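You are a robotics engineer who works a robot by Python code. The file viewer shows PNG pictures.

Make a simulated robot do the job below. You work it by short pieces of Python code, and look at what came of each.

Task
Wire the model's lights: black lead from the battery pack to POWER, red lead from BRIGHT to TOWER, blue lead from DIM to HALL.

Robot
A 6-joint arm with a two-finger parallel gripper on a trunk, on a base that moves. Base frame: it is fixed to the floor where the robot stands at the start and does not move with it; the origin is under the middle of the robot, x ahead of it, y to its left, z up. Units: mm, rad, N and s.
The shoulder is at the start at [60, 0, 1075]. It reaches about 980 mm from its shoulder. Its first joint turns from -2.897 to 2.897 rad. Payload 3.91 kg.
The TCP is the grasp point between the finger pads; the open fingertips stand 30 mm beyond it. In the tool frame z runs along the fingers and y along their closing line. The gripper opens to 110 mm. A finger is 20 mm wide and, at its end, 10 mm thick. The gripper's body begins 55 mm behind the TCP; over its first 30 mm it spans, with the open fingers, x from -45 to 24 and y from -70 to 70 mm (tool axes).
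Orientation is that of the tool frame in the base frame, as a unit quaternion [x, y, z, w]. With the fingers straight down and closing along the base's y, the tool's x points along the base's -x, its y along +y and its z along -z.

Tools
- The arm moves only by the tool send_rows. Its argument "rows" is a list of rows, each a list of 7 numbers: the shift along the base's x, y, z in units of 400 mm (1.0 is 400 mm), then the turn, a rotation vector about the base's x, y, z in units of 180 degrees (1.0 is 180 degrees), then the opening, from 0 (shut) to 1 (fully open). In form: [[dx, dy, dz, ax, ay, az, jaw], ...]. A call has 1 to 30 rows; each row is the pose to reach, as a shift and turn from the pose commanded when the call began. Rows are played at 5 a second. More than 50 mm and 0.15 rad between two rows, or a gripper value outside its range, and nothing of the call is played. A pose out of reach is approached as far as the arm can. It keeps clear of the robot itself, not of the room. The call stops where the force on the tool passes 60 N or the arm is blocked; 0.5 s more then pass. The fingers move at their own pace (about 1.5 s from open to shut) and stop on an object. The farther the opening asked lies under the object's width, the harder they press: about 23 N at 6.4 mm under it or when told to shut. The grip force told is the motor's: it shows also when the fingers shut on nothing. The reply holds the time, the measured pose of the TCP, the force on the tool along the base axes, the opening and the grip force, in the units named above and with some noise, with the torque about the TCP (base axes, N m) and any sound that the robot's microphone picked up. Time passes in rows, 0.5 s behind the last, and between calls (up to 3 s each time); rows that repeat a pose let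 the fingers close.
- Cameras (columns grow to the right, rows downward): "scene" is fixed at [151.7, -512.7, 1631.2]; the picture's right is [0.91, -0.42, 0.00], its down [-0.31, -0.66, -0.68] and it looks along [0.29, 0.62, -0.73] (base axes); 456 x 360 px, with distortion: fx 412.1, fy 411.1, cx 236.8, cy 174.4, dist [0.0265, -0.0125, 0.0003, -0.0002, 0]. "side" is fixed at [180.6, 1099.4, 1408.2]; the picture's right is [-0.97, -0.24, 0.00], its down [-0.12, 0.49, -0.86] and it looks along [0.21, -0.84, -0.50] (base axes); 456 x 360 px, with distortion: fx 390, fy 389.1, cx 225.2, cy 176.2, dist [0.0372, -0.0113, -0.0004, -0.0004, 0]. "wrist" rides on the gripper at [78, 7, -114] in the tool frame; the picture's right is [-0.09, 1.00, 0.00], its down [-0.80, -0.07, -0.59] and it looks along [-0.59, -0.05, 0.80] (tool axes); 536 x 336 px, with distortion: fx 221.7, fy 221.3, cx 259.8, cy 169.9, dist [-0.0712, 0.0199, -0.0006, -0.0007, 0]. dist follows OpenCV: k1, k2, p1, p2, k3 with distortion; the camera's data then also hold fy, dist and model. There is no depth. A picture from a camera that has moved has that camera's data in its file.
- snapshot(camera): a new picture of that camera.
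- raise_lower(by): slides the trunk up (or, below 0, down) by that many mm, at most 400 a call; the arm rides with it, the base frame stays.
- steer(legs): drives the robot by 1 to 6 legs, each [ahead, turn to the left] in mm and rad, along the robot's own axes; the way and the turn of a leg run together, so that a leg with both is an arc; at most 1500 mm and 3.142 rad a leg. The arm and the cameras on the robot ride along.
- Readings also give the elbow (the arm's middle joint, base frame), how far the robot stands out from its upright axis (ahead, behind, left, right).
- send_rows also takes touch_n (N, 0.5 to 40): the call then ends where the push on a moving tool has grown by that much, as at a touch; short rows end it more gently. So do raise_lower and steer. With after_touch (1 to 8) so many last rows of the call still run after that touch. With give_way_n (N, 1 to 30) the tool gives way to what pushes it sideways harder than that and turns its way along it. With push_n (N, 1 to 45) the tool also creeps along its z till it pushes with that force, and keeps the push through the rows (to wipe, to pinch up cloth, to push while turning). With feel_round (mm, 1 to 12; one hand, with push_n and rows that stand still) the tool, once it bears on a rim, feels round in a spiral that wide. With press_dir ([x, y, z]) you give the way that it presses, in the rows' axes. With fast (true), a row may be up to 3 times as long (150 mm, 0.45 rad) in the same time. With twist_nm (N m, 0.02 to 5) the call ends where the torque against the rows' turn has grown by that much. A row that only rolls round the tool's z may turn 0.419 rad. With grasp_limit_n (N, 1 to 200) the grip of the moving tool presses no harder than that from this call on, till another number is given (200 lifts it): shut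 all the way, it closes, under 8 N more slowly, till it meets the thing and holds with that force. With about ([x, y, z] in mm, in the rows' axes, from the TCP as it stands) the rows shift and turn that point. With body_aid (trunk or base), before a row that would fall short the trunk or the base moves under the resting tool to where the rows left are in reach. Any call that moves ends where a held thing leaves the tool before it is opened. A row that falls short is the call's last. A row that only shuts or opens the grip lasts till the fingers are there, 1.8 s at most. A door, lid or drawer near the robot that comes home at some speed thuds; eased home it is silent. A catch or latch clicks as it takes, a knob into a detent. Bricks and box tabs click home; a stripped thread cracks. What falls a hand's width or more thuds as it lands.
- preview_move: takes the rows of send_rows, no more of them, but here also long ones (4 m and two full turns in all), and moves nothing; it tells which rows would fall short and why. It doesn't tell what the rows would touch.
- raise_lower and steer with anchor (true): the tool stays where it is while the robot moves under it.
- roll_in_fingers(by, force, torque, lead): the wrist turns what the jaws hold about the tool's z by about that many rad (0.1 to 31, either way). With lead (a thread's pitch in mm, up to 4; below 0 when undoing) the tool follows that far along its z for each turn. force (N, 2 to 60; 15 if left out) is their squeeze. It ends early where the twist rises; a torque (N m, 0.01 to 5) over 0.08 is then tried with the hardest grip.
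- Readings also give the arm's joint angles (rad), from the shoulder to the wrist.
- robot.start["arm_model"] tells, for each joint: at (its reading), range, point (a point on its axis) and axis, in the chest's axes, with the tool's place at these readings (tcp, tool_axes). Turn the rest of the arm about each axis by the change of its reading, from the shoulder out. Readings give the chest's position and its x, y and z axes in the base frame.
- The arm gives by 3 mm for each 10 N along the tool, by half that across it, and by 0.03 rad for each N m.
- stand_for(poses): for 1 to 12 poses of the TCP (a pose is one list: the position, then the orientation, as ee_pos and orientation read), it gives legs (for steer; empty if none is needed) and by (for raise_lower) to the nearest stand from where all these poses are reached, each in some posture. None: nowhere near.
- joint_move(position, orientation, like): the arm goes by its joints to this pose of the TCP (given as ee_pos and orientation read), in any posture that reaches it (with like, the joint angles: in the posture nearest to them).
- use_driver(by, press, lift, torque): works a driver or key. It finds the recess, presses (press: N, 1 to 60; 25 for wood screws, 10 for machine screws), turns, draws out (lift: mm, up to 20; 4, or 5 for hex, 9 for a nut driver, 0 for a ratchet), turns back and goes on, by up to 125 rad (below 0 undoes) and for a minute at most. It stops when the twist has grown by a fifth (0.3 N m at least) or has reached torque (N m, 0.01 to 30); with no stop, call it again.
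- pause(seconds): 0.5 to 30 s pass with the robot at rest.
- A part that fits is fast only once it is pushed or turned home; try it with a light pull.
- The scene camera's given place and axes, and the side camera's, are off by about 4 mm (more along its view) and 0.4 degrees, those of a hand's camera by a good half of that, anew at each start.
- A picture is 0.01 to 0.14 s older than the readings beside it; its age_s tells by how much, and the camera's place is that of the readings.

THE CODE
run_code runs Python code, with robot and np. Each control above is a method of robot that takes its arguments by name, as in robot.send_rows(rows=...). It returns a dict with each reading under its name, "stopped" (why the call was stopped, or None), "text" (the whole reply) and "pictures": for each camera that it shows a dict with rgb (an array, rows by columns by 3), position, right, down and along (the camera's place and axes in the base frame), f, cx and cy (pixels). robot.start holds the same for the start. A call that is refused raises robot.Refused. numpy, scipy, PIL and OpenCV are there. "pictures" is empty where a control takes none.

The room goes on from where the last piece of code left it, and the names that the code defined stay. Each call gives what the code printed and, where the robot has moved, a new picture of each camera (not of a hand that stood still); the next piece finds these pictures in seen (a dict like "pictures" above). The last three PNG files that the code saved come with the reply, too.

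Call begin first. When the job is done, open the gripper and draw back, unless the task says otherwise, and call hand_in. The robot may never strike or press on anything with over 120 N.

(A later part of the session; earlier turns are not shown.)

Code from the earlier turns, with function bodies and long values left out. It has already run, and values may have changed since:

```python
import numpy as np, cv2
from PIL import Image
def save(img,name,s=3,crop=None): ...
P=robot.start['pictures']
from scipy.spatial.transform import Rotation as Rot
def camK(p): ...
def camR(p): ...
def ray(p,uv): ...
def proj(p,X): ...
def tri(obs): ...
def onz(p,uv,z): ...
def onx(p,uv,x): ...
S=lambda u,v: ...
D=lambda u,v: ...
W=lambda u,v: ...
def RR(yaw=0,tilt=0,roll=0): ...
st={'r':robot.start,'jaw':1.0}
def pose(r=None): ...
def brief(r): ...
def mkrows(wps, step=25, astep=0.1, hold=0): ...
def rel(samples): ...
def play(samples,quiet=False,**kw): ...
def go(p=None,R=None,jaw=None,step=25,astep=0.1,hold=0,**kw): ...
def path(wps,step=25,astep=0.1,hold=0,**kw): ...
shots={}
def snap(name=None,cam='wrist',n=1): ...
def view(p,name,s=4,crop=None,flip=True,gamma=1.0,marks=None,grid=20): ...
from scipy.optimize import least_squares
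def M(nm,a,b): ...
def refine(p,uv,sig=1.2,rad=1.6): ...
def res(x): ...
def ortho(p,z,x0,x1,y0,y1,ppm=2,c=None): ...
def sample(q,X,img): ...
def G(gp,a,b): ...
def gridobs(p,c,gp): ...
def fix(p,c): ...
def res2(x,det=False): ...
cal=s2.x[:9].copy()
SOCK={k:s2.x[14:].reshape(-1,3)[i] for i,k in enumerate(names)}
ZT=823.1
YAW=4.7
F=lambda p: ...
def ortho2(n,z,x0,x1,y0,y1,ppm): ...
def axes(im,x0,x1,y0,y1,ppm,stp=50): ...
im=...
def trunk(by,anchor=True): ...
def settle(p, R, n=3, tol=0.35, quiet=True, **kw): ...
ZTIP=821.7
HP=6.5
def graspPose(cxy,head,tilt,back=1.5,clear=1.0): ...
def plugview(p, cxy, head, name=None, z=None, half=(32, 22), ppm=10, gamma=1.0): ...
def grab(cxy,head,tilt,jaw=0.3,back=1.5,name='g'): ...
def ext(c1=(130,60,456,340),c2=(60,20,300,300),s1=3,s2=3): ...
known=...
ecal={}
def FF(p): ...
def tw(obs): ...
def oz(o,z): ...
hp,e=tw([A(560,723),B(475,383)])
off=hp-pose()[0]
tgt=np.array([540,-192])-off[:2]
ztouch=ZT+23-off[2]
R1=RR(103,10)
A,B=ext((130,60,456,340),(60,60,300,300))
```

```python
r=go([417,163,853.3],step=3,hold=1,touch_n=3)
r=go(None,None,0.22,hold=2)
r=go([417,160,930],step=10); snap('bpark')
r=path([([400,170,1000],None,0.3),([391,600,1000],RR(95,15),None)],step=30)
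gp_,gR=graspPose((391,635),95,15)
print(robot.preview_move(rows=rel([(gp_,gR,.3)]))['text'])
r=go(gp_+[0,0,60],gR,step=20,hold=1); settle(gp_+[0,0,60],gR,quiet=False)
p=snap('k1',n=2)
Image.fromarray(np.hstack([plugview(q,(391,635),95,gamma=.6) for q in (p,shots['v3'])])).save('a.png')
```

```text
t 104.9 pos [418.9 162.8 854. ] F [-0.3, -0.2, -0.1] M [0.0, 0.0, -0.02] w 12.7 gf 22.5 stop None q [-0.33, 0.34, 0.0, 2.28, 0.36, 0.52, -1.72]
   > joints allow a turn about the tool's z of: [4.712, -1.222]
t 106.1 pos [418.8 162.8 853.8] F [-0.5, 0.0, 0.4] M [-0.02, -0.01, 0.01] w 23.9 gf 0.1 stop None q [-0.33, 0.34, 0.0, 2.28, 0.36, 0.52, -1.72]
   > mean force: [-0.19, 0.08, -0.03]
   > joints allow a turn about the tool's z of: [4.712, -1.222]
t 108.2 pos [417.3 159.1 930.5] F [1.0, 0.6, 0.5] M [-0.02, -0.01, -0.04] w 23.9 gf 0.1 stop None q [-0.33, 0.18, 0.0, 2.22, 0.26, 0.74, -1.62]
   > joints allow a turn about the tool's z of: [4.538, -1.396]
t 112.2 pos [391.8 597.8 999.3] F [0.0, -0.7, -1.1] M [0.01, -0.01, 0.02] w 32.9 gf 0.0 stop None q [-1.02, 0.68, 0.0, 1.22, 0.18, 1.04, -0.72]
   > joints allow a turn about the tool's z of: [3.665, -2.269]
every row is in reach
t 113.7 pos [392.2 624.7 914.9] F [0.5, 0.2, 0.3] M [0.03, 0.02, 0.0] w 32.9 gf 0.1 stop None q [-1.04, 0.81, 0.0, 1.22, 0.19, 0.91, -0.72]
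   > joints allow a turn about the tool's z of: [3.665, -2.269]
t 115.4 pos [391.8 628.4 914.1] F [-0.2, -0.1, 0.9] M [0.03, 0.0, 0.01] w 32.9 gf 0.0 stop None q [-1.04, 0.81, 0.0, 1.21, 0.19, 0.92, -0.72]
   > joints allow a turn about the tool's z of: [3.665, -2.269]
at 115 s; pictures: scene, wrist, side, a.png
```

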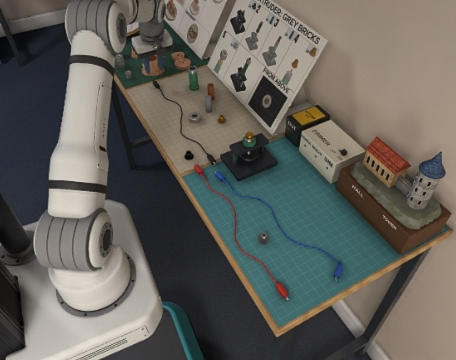

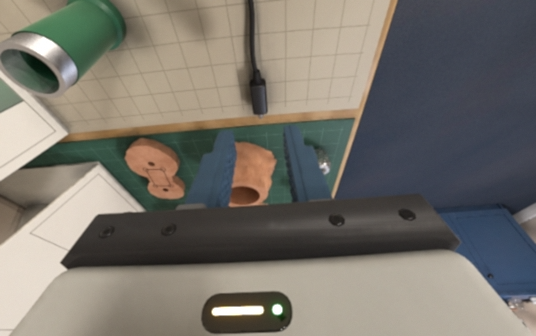

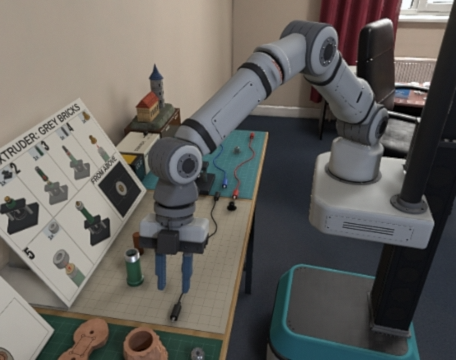

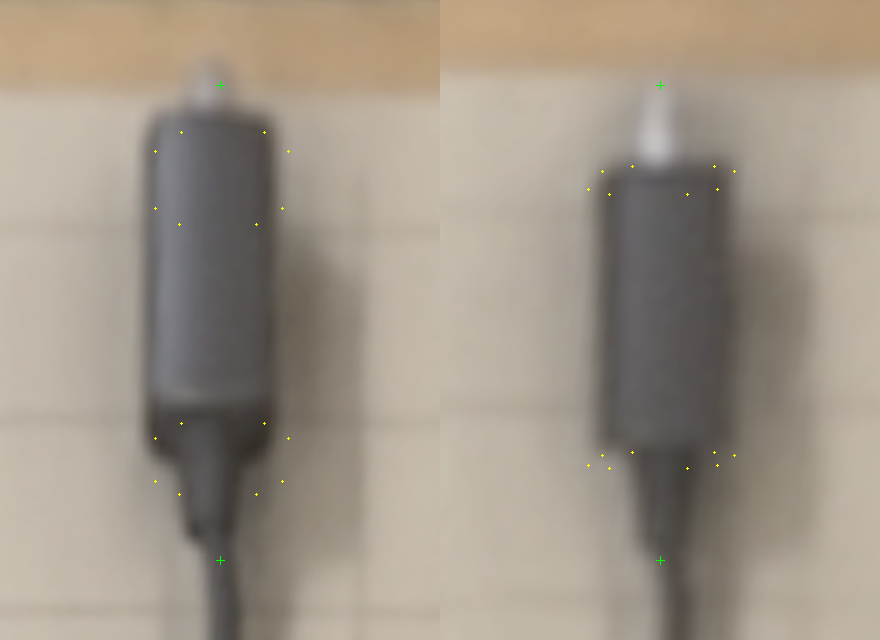

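```python
r=grab((389.8,637.2),95,15,name='kL')
def handmarks(p,c_t,tilt):
    # outline of the plug whose centre is at c_t (tool frame)
    t=np.radians(tilt); h=np.array([-np.cos(t),0,np.sin(t)]); up=np.array([-np.sin(t),0,-np.cos(t)]); l=np.array([0,1.,0])
    oc=[(6.5,4),(4,6.5),(-4,6.5),(-6.5,4),(-6.5,-4),(-4,-6.5),(4,-6.5),(6.5,-4)]
    pts=[c_t+e*h+u*l+v*up for e in(-14,14) for u,v in oc if e<0 or v>0]+[c_t+23.5*h,c_t-24*h]
    return [proj(F(p),p['tp']+p['tR']@q) for q in pts]
p=shots['kL_shut']; ct=p['tR'].T@(np.array([389.8,637.2,ZTIP+HP])-p['tp']); print(ct); ct[1]=0
view(p,'a.png',10,(220,100,300,190),gamma=.6,marks=handmarks(p,ct,15))
```

```text
t 122.3 pos [390.2 627.3 853.4] F [0.4, -0.2, 0.4] M [0.03, -0.01, 0.01] w 32.9 gf 0.0 stop None q [-1.04, 0.88, 0.0, 1.25, 0.21, 0.81, -0.74]
   > joints allow a turn about the tool's z of: [3.665, -2.269]
t 123.9 pos [390.3 627.5 852.9] F [-0.6, -0.4, 0.0] M [0.01, -0.01, 0.0] w 13.2 gf 22.8 stop None q [-1.04, 0.88, 0.0, 1.25, 0.21, 0.81, -0.74]
   > mean force: [0.01, -0.05, -0.04]
   > joints allow a turn about the tool's z of: [3.665, -2.269]
[-3.03 -0.46 26.36]
at 124 s; pictures: scene, wrist, side, a.png
```

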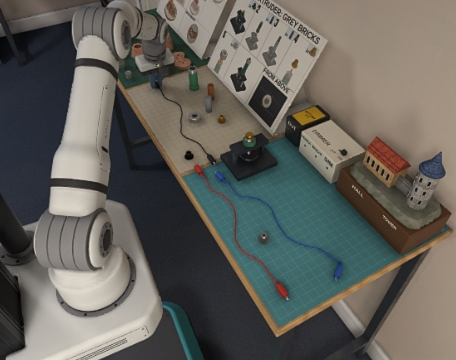

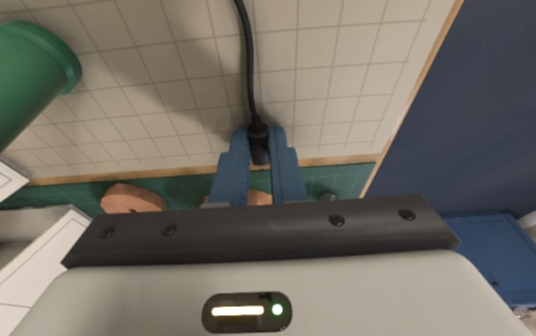

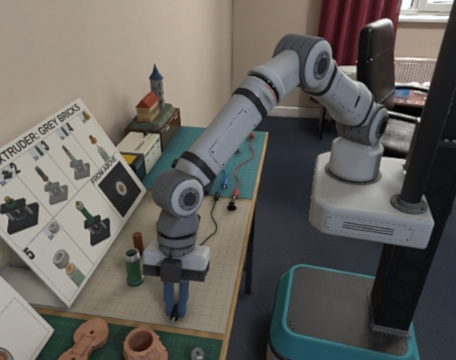

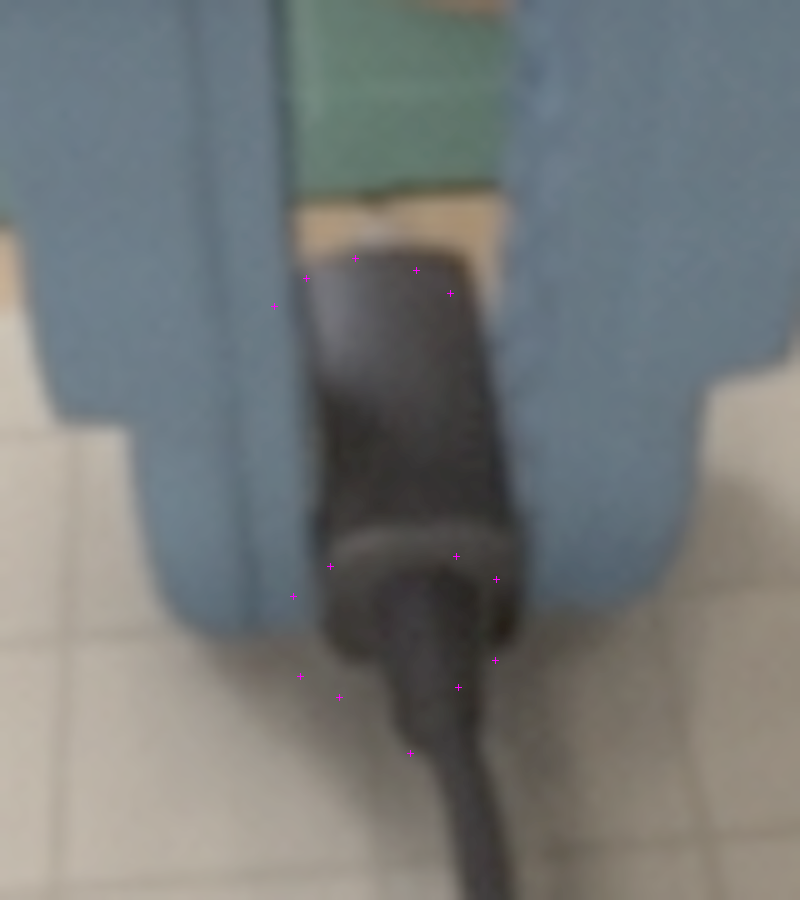

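```python
Image.fromarray(np.hstack([plugview(q,(389.8,637.2),95,gamma=.6) for q in (shots['kL_pre'],shots['kL_shut'])])).save('c.png')
r=path([([391,622,900],None,None),([396,590,980],None,None),([402,530,1070],None,None),([408,440,1150],None,None),([408,340,1205],None,None),([402,290,1235],None,None),([392,270,1295],None,None)],step=11,hold=3)
snap('kL_up')
A,B=ext((130,0,456,340),(60,0,300,340))
```

```text
t 136.4 pos [ 392.8  269.6 1295.6] F [0.1, -0.2, -0.3] M [0.01, 0.01, 0.0] w 13.2 gf 23.2 stop None q [-0.57, 0.01, 0.0, 1.38, 0.23, 1.62, -1.06]
   > mean force: [0.1, -0.43, -0.26]
   > joints allow a turn about the tool's z of: [4.014, -1.92]
at 137 s; pictures: scene, wrist, side, c.png, a.png, b.png
```

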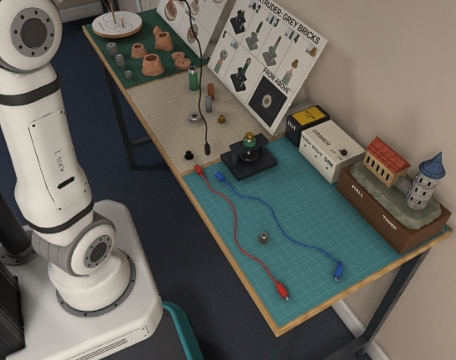

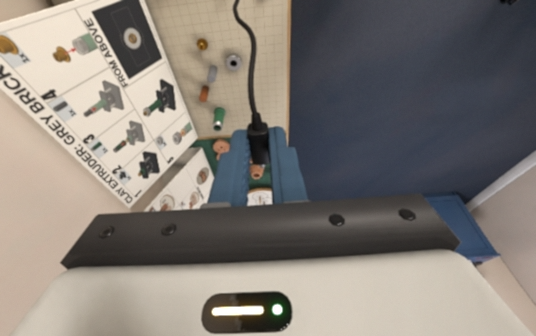

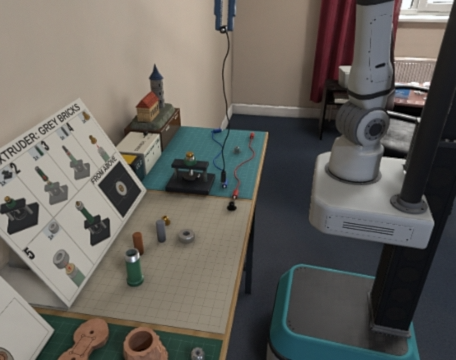

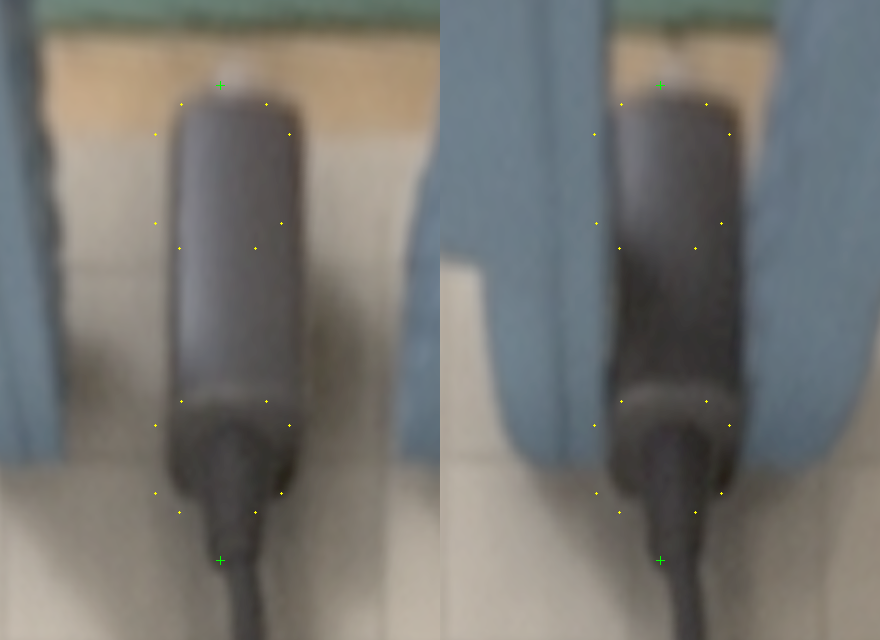

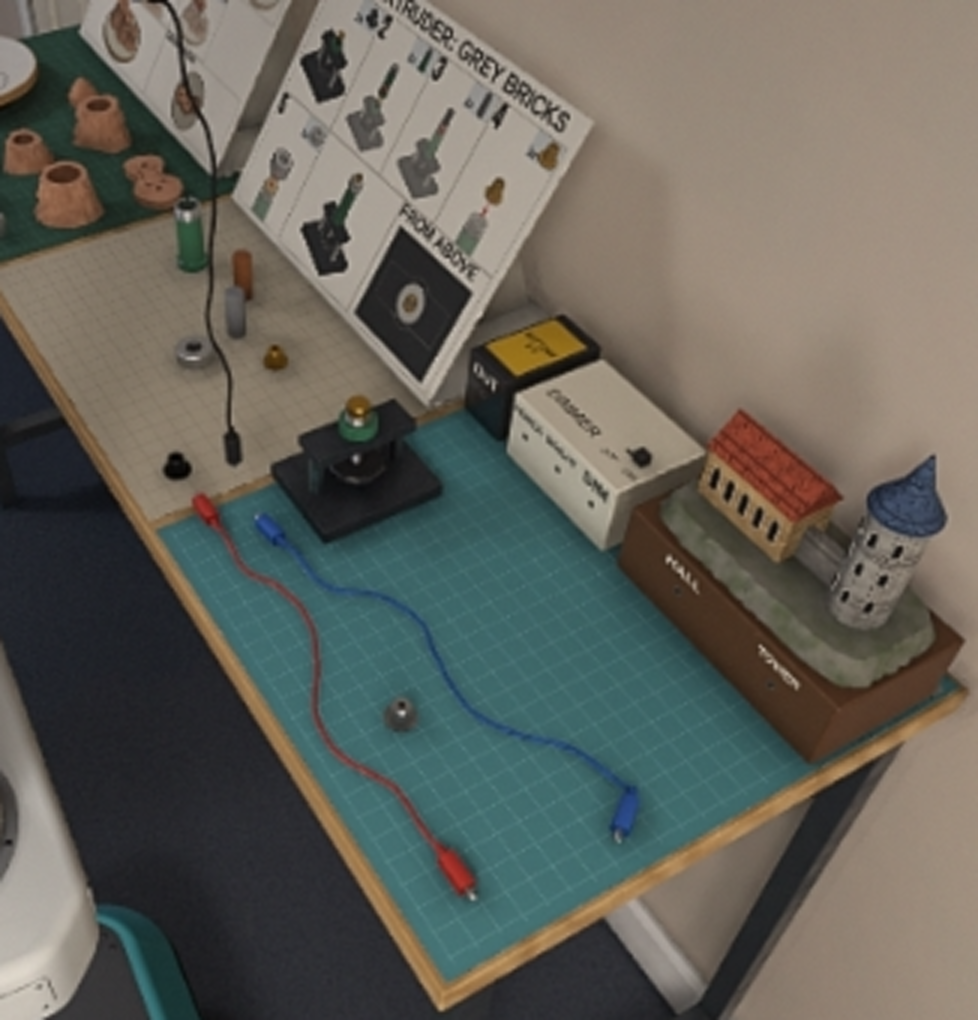

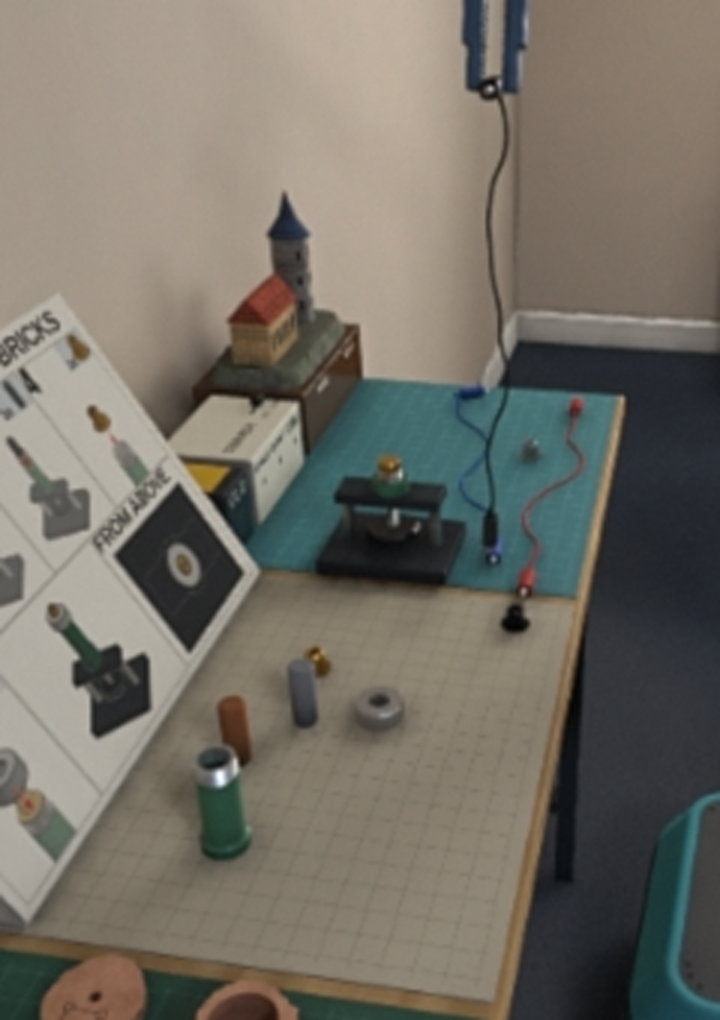

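```python
def inhand(p,cxy,head,fwd=0,left=0):
    h=np.array([np.cos(np.radians(head)),np.sin(np.radians(head)),0]); l=np.array([-h[1],h[0],0])
    c=np.array([cxy[0],cxy[1],ZT+HP])+fwd*h+left*l
    return p['tR'].T@(c-p['tp'])
ct=inhand(shots['kL_shut'],(389.8,637.2),95,1.3,-1.6); print(ct)
r=path([([392,70,1295],None,None),([560,-100,1295],None,None),([572,-145,1275],None,None)],step=11,hold=8)
A,B=ext((130,0,456,340),(60,0,300,340))
```

```text
[-4.64 -2.06 25.34]
t 148.4 pos [ 572.6 -144.6 1275.9] F [0.4, 0.1, 0.6] M [-0.01, -0.01, 0.02] w 13.2 gf 23.6 stop None q [0.36, 0.45, 0.0, 0.84, 0.25, 1.96, -1.94]
   > mean force: [-0.04, 0.23, -0.55]
   > joints allow a turn about the tool's z of: [4.887, -1.047]
at 149 s; pictures: scene, wrist, side, a.png, b.png
```

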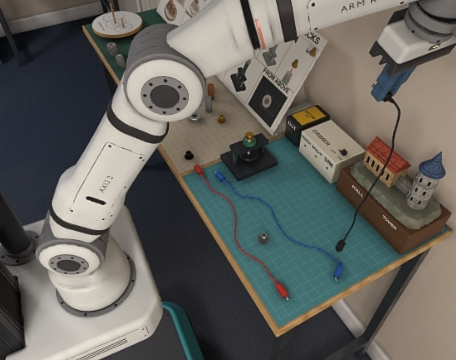

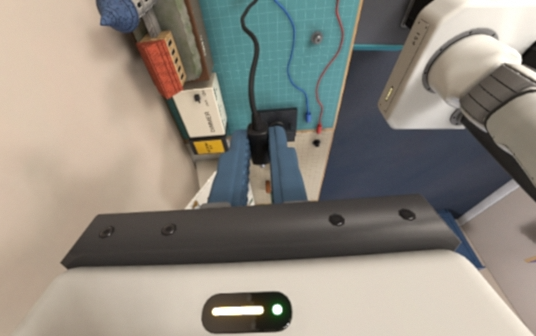

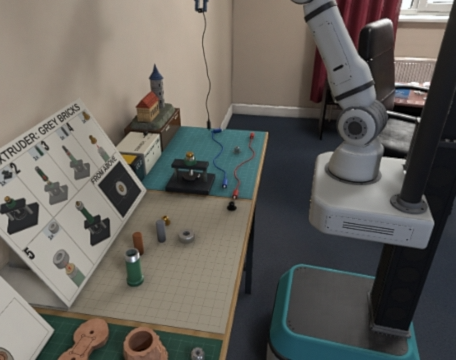

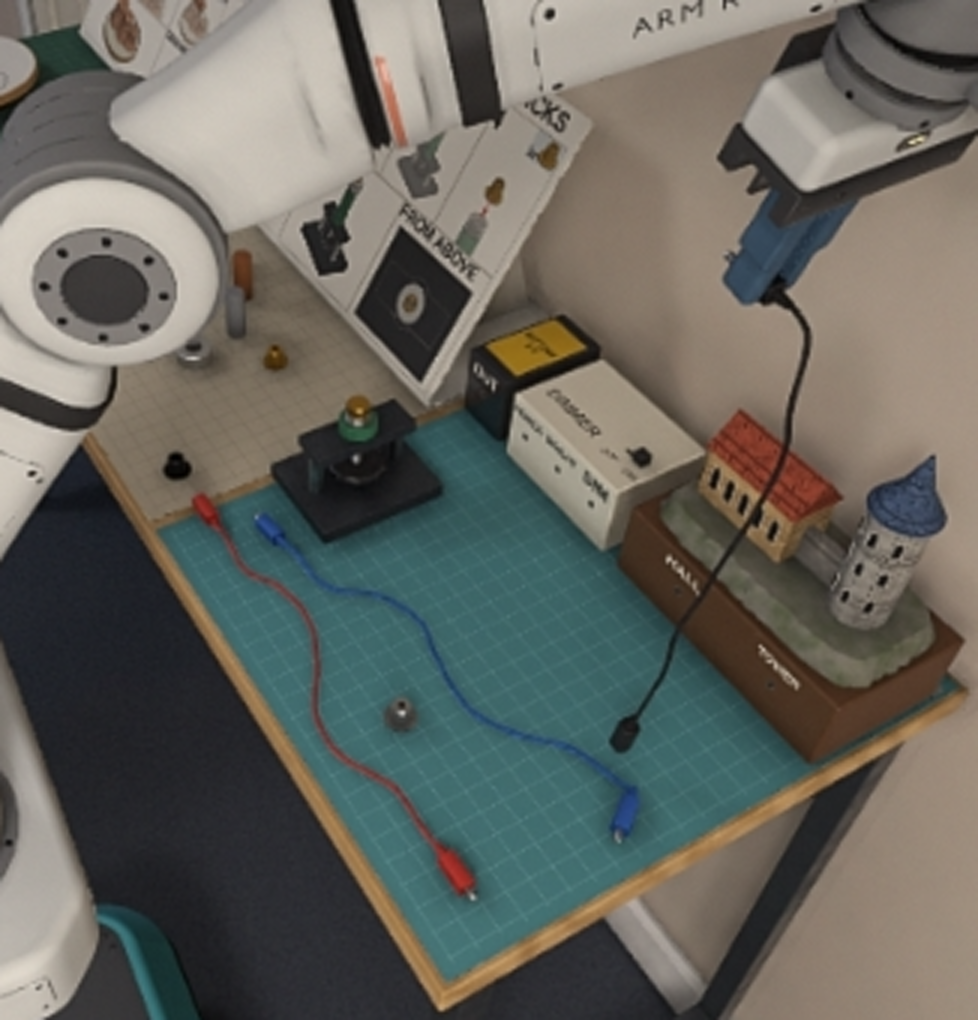

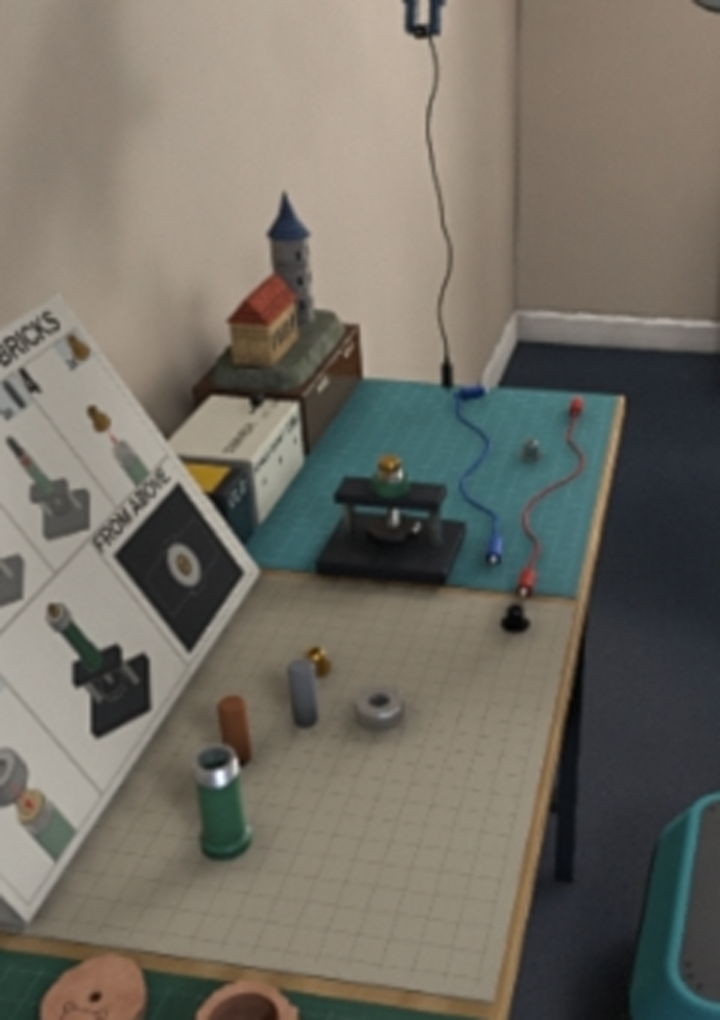

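```python
hp,e=tw([A(625,735),B(447,374)]); off=hp-pose()[0]; print(hp,e,off)
tgt=np.array([598,-178])-off[:2]; ztouch=ZT+23-off[2]; print(tgt,ztouch)
r=path([([*tgt,ztouch+12],None,None)],step=6,hold=6)
r=path([([tgt[0],tgt[1]+15,ztouch-2],None,None),([tgt[0],tgt[1]+70,ztouch-10],None,None),([600,0,ztouch-50],None,None),([598,80,1130],RR(75,15),None)],step=8,astep=0.04,hold=2)
A,B=ext((130,0,456,340),(60,0,300,300))
```

```text
[ 560.46 -158.82  865.69] [0.8, 0.8] [ -12.14  -14.22 -410.21]
[ 610.14 -163.78] 1256.3051229653256
t 153.4 pos [ 599.1 -157.5 1267.9] F [-0.3, 0.2, -0.4] M [-0.06, 0.04, -0.03] w 13.2 gf 22.7 stop None q [0.37, 0.56, 0.0, 0.68, 0.26, 2.0, -1.93]
   > out of reach, approached as far as the arm can: row 7 (row 7: joint 5 at its end (1 is at the shoulder); short by 7.0 mm and 0.0 rad)
   > joints allow a turn about the tool's z of: [4.887, -1.047]
t 161.8 pos [ 585.7   86.4 1132.3] F [0.0, 0.2, -0.8] M [-0.01, -0.04, 0.06] w 13.2 gf 22.8 stop None q [-0.07, 0.26, 0.0, 1.51, 0.26, 1.28, -1.3]
   > mean force: [-0.36, 0.25, -0.45]
   > joints allow a turn about the tool's z of: [4.189, -1.571]
at 162 s; pictures: scene, wrist, side, a.png, b.png
```

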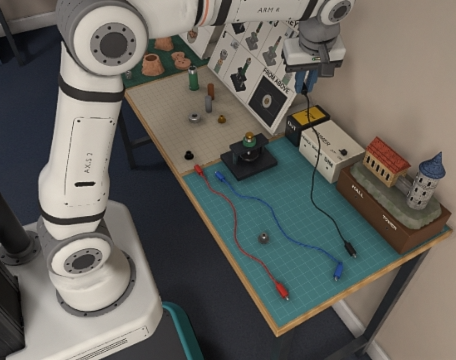

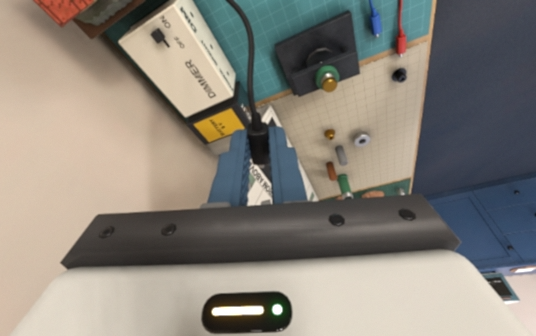

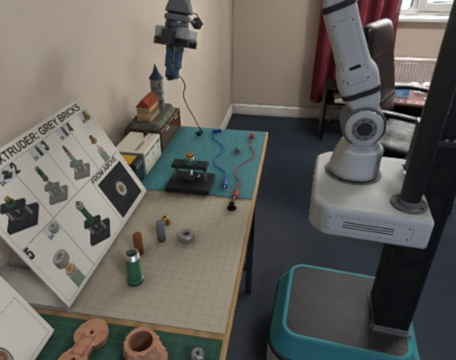

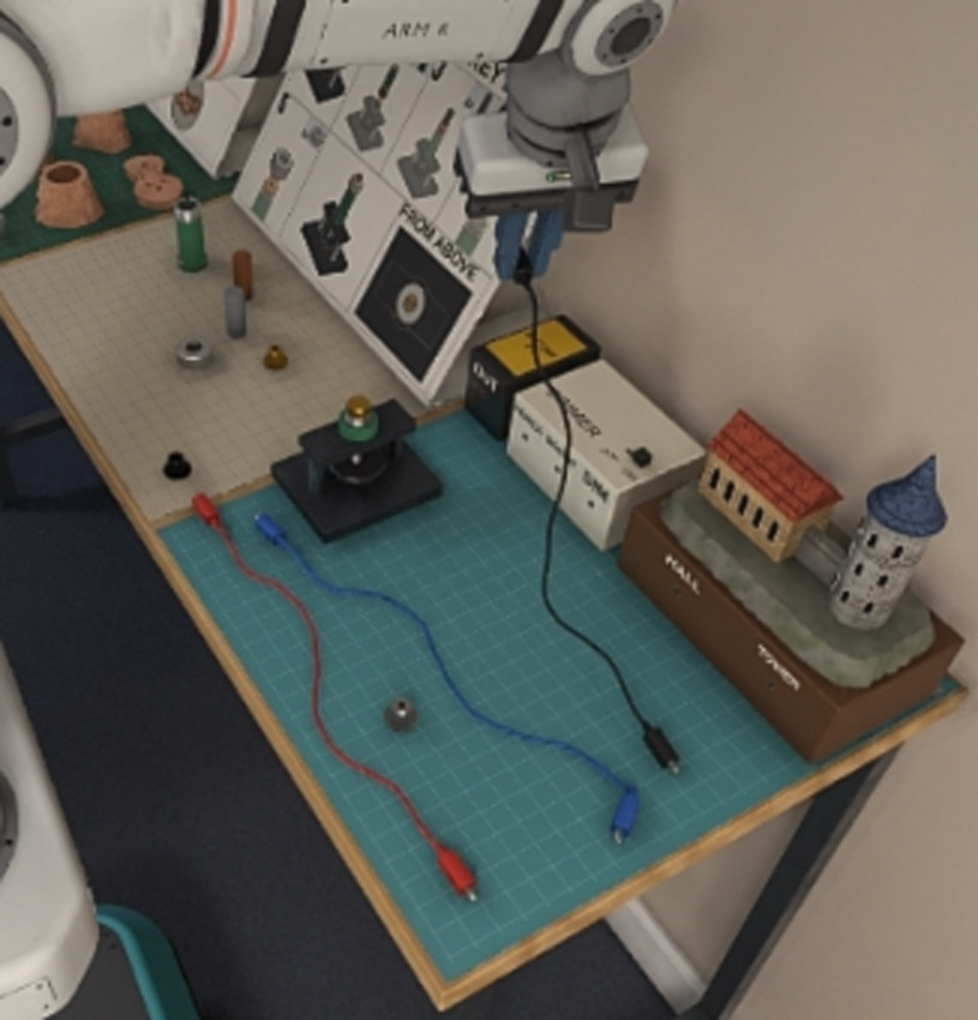

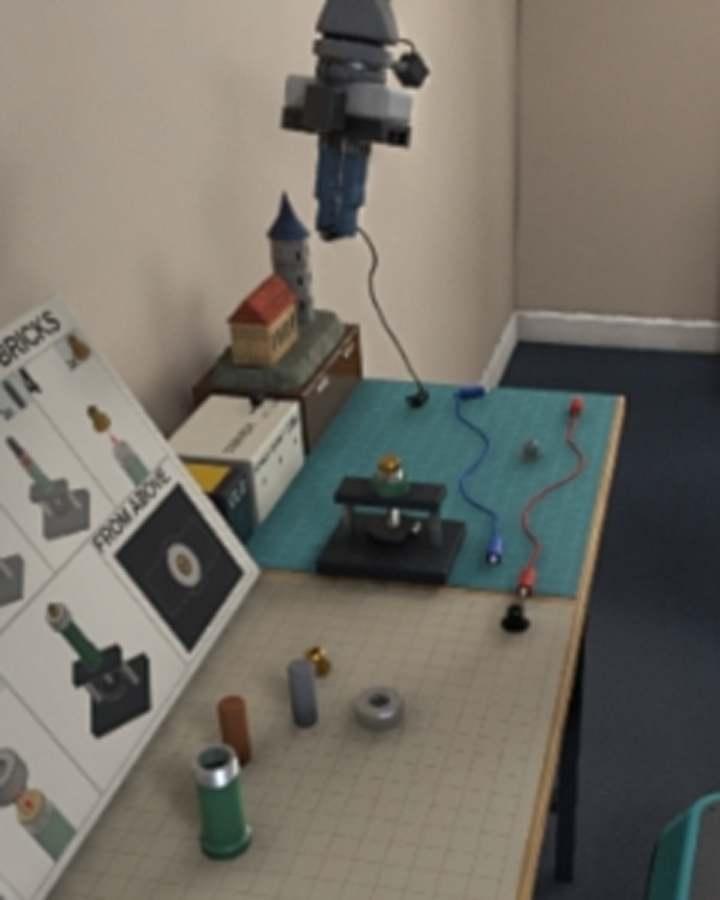

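```python
_play=play
def play(samples,quiet=False,**kw):
    r=_play(samples,quiet,**kw)
    if 'out of reach' in r['text'] or np.linalg.norm(pose(r)[0]-st['cp'])>4: st['cp'],st['cR']=pose(r)
    return r
st['cp'],st['cR']=pose()
TILT=15; Nn=np.array([np.cos(np.radians(YAW)),np.sin(np.radians(YAW)),0]); Ll=np.array([-Nn[1],Nn[0],0]); Zz=np.array([0,0,1.])
ht=np.array([-np.cos(np.radians(TILT)),0,np.sin(np.radians(TILT))]); RI=RR(YAW,TILT)
def prePose(k,gap,dl=0,dz=0):
    return SOCK[k]-gap*Nn+dl*Ll+dz*Zz-RI@(ct+23.5*ht)
def tipnow():
    p,R=pose(); return p+R@(ct+23.5*ht)
def tiperr(k):
    d=tipnow()-SOCK[k]; return np.array([d@Nn,d@Ll,d[2]])
print(prePose('OUT',16))
r=path([([600,160,1040],RR(40,15),None),([610,200,965],RR(10,15),None),(prePose('OUT',16,0,40),RI,None)],step=9,astep=0.05,hold=1)
snap('o0',n=2)
r=go(prePose('OUT',16),RI,step=4,hold=1,touch_n=3); settle(prePose('OUT',16),RI,quiet=False); print(tiperr('OUT'))
p=snap('o1',n=3)
def sockview(p,k,gamma=.6,s=10,crop=(225,125,295,205)):
    q=F(p); mk=[proj(q,SOCK[k])]+handmarks(p,ct,TILT); view(p,'tmp.png',s,crop,gamma=gamma,marks=mk); return np.array(Image.open('tmp.png'))
Image.fromarray(np.hstack([sockview(shots['o0'],'OUT',crop=(225,105,295,205)),sockview(p,'OUT',crop=(225,105,295,205))])).save('c.png')
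A,B=ext((190,60,400,300),(100,60,260,220),4,5)
```

```text
[605.47 210.96 886.5 ]
t 168.5 pos [606.8 210.7 923.4] F [-0.1, -0.3, -0.3] M [0.02, 0.03, -0.02] w 13.2 gf 23.0 stop None q [-0.4, 0.5, 0.0, 1.75, -0.14, 0.65, 0.41]
   > mean force: [-0.27, -0.6, 0.06]
   > joints allow a turn about the tool's z of: [2.618, -3.316]
t 170.9 pos [607.1 210.7 885.1] F [0.2, 0.2, 0.7] M [0.03, 0.03, -0.01] w 13.2 gf 23.0 stop None q [-0.4, 0.55, 0.0, 1.78, -0.15, 0.56, 0.43]
   > joints allow a turn about the tool's z of: [2.443, -3.316]
t 172.7 pos [606.  212.5 886.5] F [-0.5, 1.1, -0.3] M [0.02, 0.03, -0.03] w 13.2 gf 22.4 stop None q [-0.4, 0.55, 0.0, 1.78, -0.16, 0.57, 0.44]
   > joints allow a turn about the tool's z of: [2.443, -3.316]
[-15.37   1.32  -0.03]
at 173 s; pictures: scene, wrist, side, c.png, a.png, b.png
```

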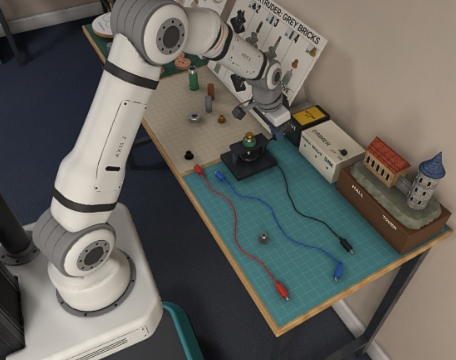

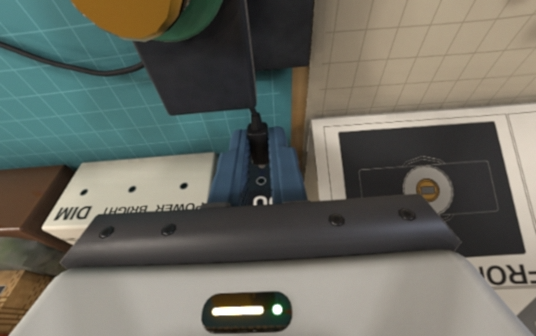

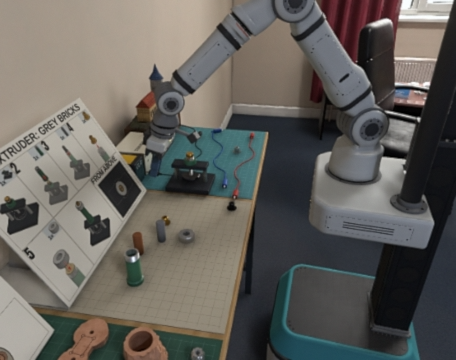

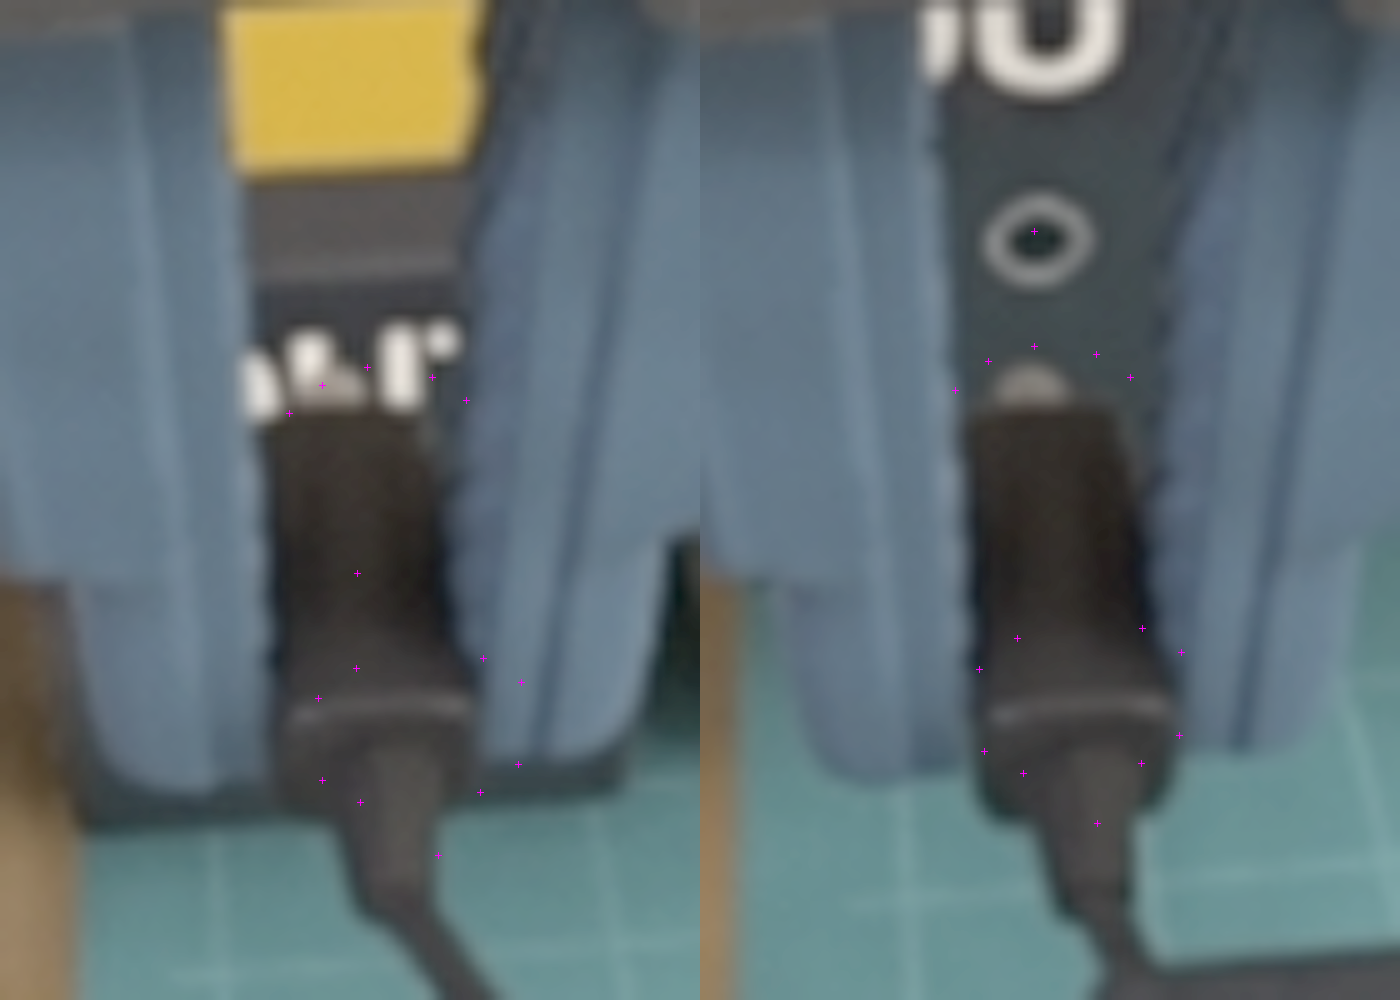

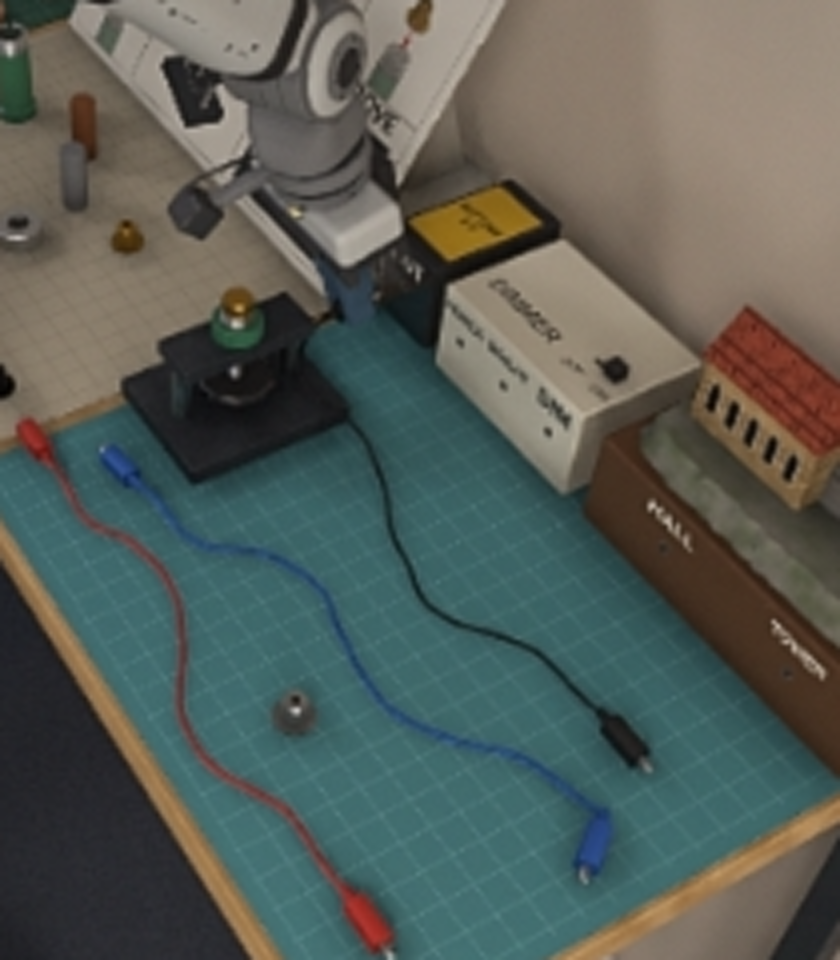

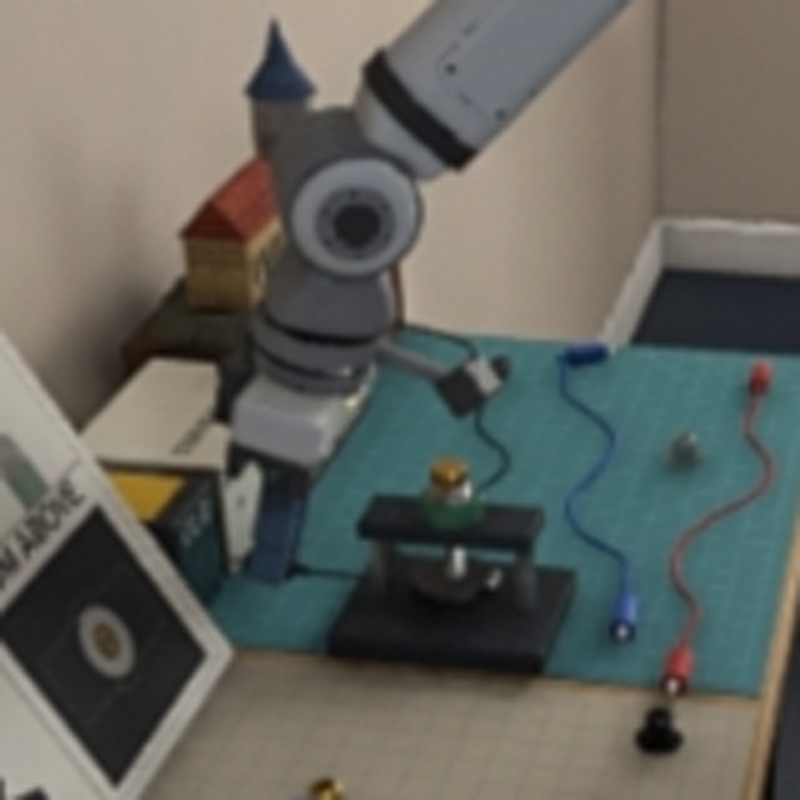

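```python
for n in ['w4','w8','w9','kL_pre','kL_shut','kL_up','o0','o1']:
    p=shots[n]; print(n,p['tR'].T@(p['position']-p['tp']),np.round(p['tR'].T@np.array(p['along']),4)*100,p['tp'],p['age_s'])
for i in range(2):
    r=robot.pause(seconds=0.5); st['r']=r; p=snap('o2'); print(r['ee_pos'],r['orientation'],p['tR'].T@(p['position']-p['tp']), r['chest position'])
print(robot.snapshot(camera='wrist').keys())
ims=[view(shots[n],'tmp.png',8,(235,115,285,195),gamma=.6,marks=handmarks(shots[n],ct,15)) and np.array(Image.open('tmp.png')) for n in ['kL_shut','kL_up','o1','o2']]
Image.fromarray(np.hstack(ims)).save('a.png')
```

```text
w4 [  77.16    7.85 -112.78] [-59.2   -5.25  80.43] [609.7 -19.1 930.8] 0.109
w8 [  76.42    8.1  -113.29] [-59.18  -5.1   80.44] [ 588.6 -108.4  897.8] 0.089
w9 [  77.76    8.05 -113.26] [-59.25  -5.46  80.37] [ 520.9   -1.2 1019.7] 0.097
kL_pre [  75.86    5.97 -115.89] [-59.26  -5.34  80.37] [390.2 627.3 853.4] 0.109
kL_shut [  75.83    5.97 -115.98] [-59.24  -5.33  80.38] [390.3 627.5 852.9] 0.106
kL_up [  75.06    8.67 -114.42] [-59.15  -5.39  80.46] [ 392.8  269.6 1295.6] 0.105
o0 [  75.9     8.79 -114.67] [-59.21  -5.27  80.41] [606.8 210.7 923.4] 0.111
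o1 [  78.34    6.84 -114.7 ] [-59.26  -5.51  80.36] [606.  212.5 886.5] 0.085
[606.0, 212.6, 886.6] [-0.04, 0.991, 0.003, 0.13] [  78.37    6.74 -114.6 ] [-0.3, -0.3, 992.3]
[606.1, 212.6, 886.7] [-0.04, 0.991, 0.003, 0.13] [  78.47    6.75 -114.63] [-0.3, -0.3, 992.3]
dict_keys(['stopped', 'text', 'taken', 'pictures'])
at 174 s; pictures: scene, wrist, side, tmp.png, a.png
```

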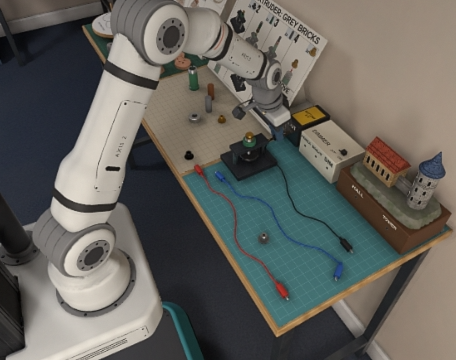

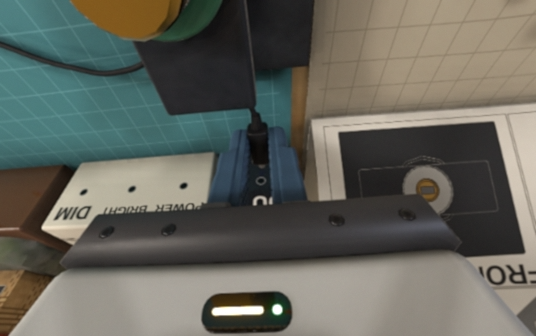

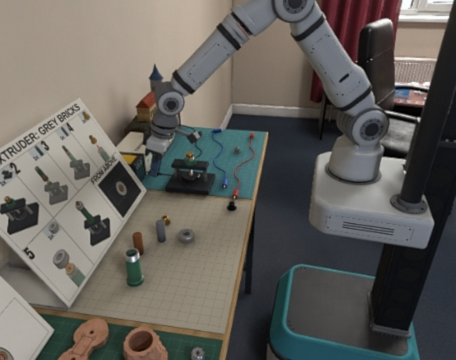

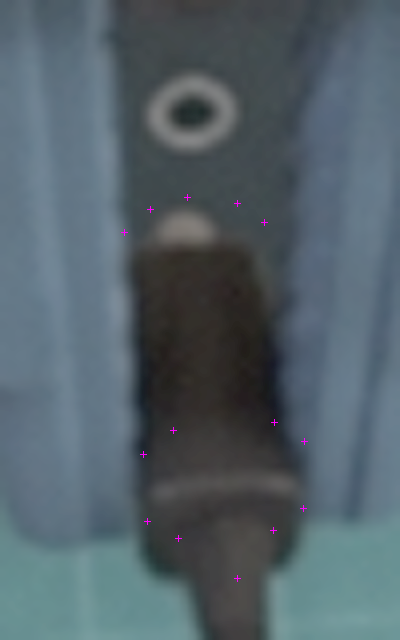

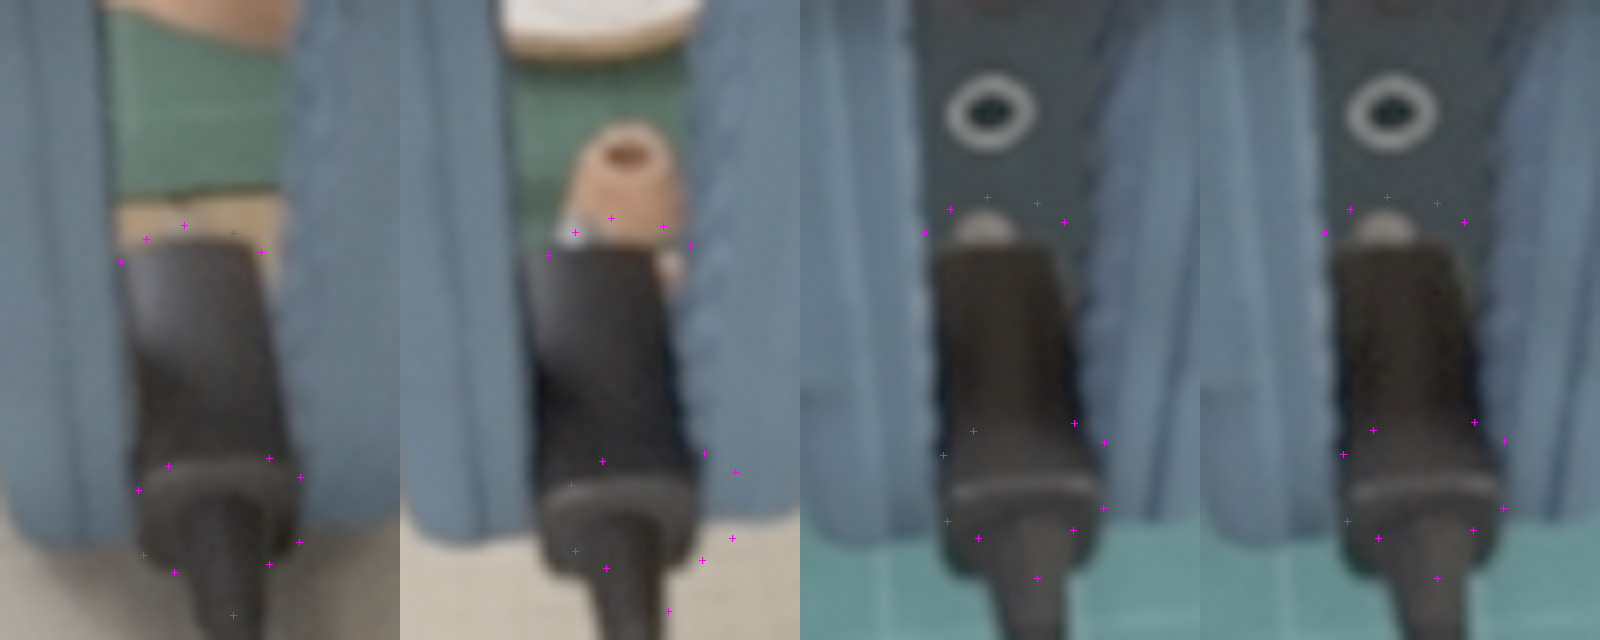

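```python
Rtc=Rot.from_matrix(np.array([shots[n]['tR'].T@camR(shots[n]).T for n in shots if 'tR' in shots[n] and abs(shots[n]['f']-221.7)<1])).mean().as_matrix()
CT=np.array([77.6,7.2,-114.2])
def cpose(p):
    R=camR(p).T@Rtc.T; return np.array(p['position'])-R@CT,R
for n,p in shots.items():
    if abs(p['f']-221.7)<1: p['ep']=p['tp']; p['tp'],p['tR']=cpose(p)
_snap=snap
def snap(name=None,cam='wrist',n=1):
    p=_snap(name,cam,n)
    if cam=='wrist': p['ep']=p['tp']; p['tp'],p['tR']=cpose(p)
    return p
def here():
    return cpose(robot.snapshot(camera='wrist')['pictures']['wrist'])
def sync():
    st['cp'],st['cR']=here(); return st['cp']
def settle(p,R,n=3,tol=0.3,quiet=True,**kw):
    p=np.array(p,float)
    for i in range(n):
        sync(); e=p-st['cp']; er=Rot.from_matrix(R@st['cR'].T)
        if np.linalg.norm(e)<tol and er.magnitude()<0.006: break
        r=go(p,R,step=10,hold=1,quiet=True,**kw)
        if r['stopped']: break
    sync()
    if not quiet: print('settled, error',st['cp']-p,np.degrees(Rot.from_matrix(st['cR']@R.T).as_rotvec()))
    return st['r']
for n in ['w4','w5','w6','w7','w8','w9','v1','v2','v3','v4','v5','t0','bL_pre','kL_pre','o0','o1']: print(n,shots[n]['tp'],shots[n]['tp']-shots[n]['ep'])
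ct=inhand(shots['kL_shut'],(389.8,637.2),95,0.7,-1.6); print(ct)
ct=ct+np.array([0.3,0,1.0])
def tile(p,k=None,crop=(235,115,285,195),s=10,gamma=.6,c=None):
    mk=handmarks(p,ct if c is None else c,TILT)
    if k: mk=mk+[proj(F(p),SOCK[k])]
    inv=view(p,'tmp.png',s,crop,gamma=gamma,marks=mk); im=np.array(Image.open('tmp.png')); import os; os.remove('tmp.png'); return im,inv
im,I=tile(shots['o1'],'OUT')
Image.fromarray(np.hstack([im,tile(shots['o0'])[0],tile(shots['kL_shut'])[0]])).save('a.png')
```

```text
Traceback (most recent call last):
  File "code27", line 7, in <module>
    if abs(p['f']-221.7)<1: p['ep']=p['tp']; p['tp'],p['tR']=cpose(p)
                                    ~^^^^^^
KeyError: 'tp'
at 174 s; pictures: none, as the robot has not moved
```

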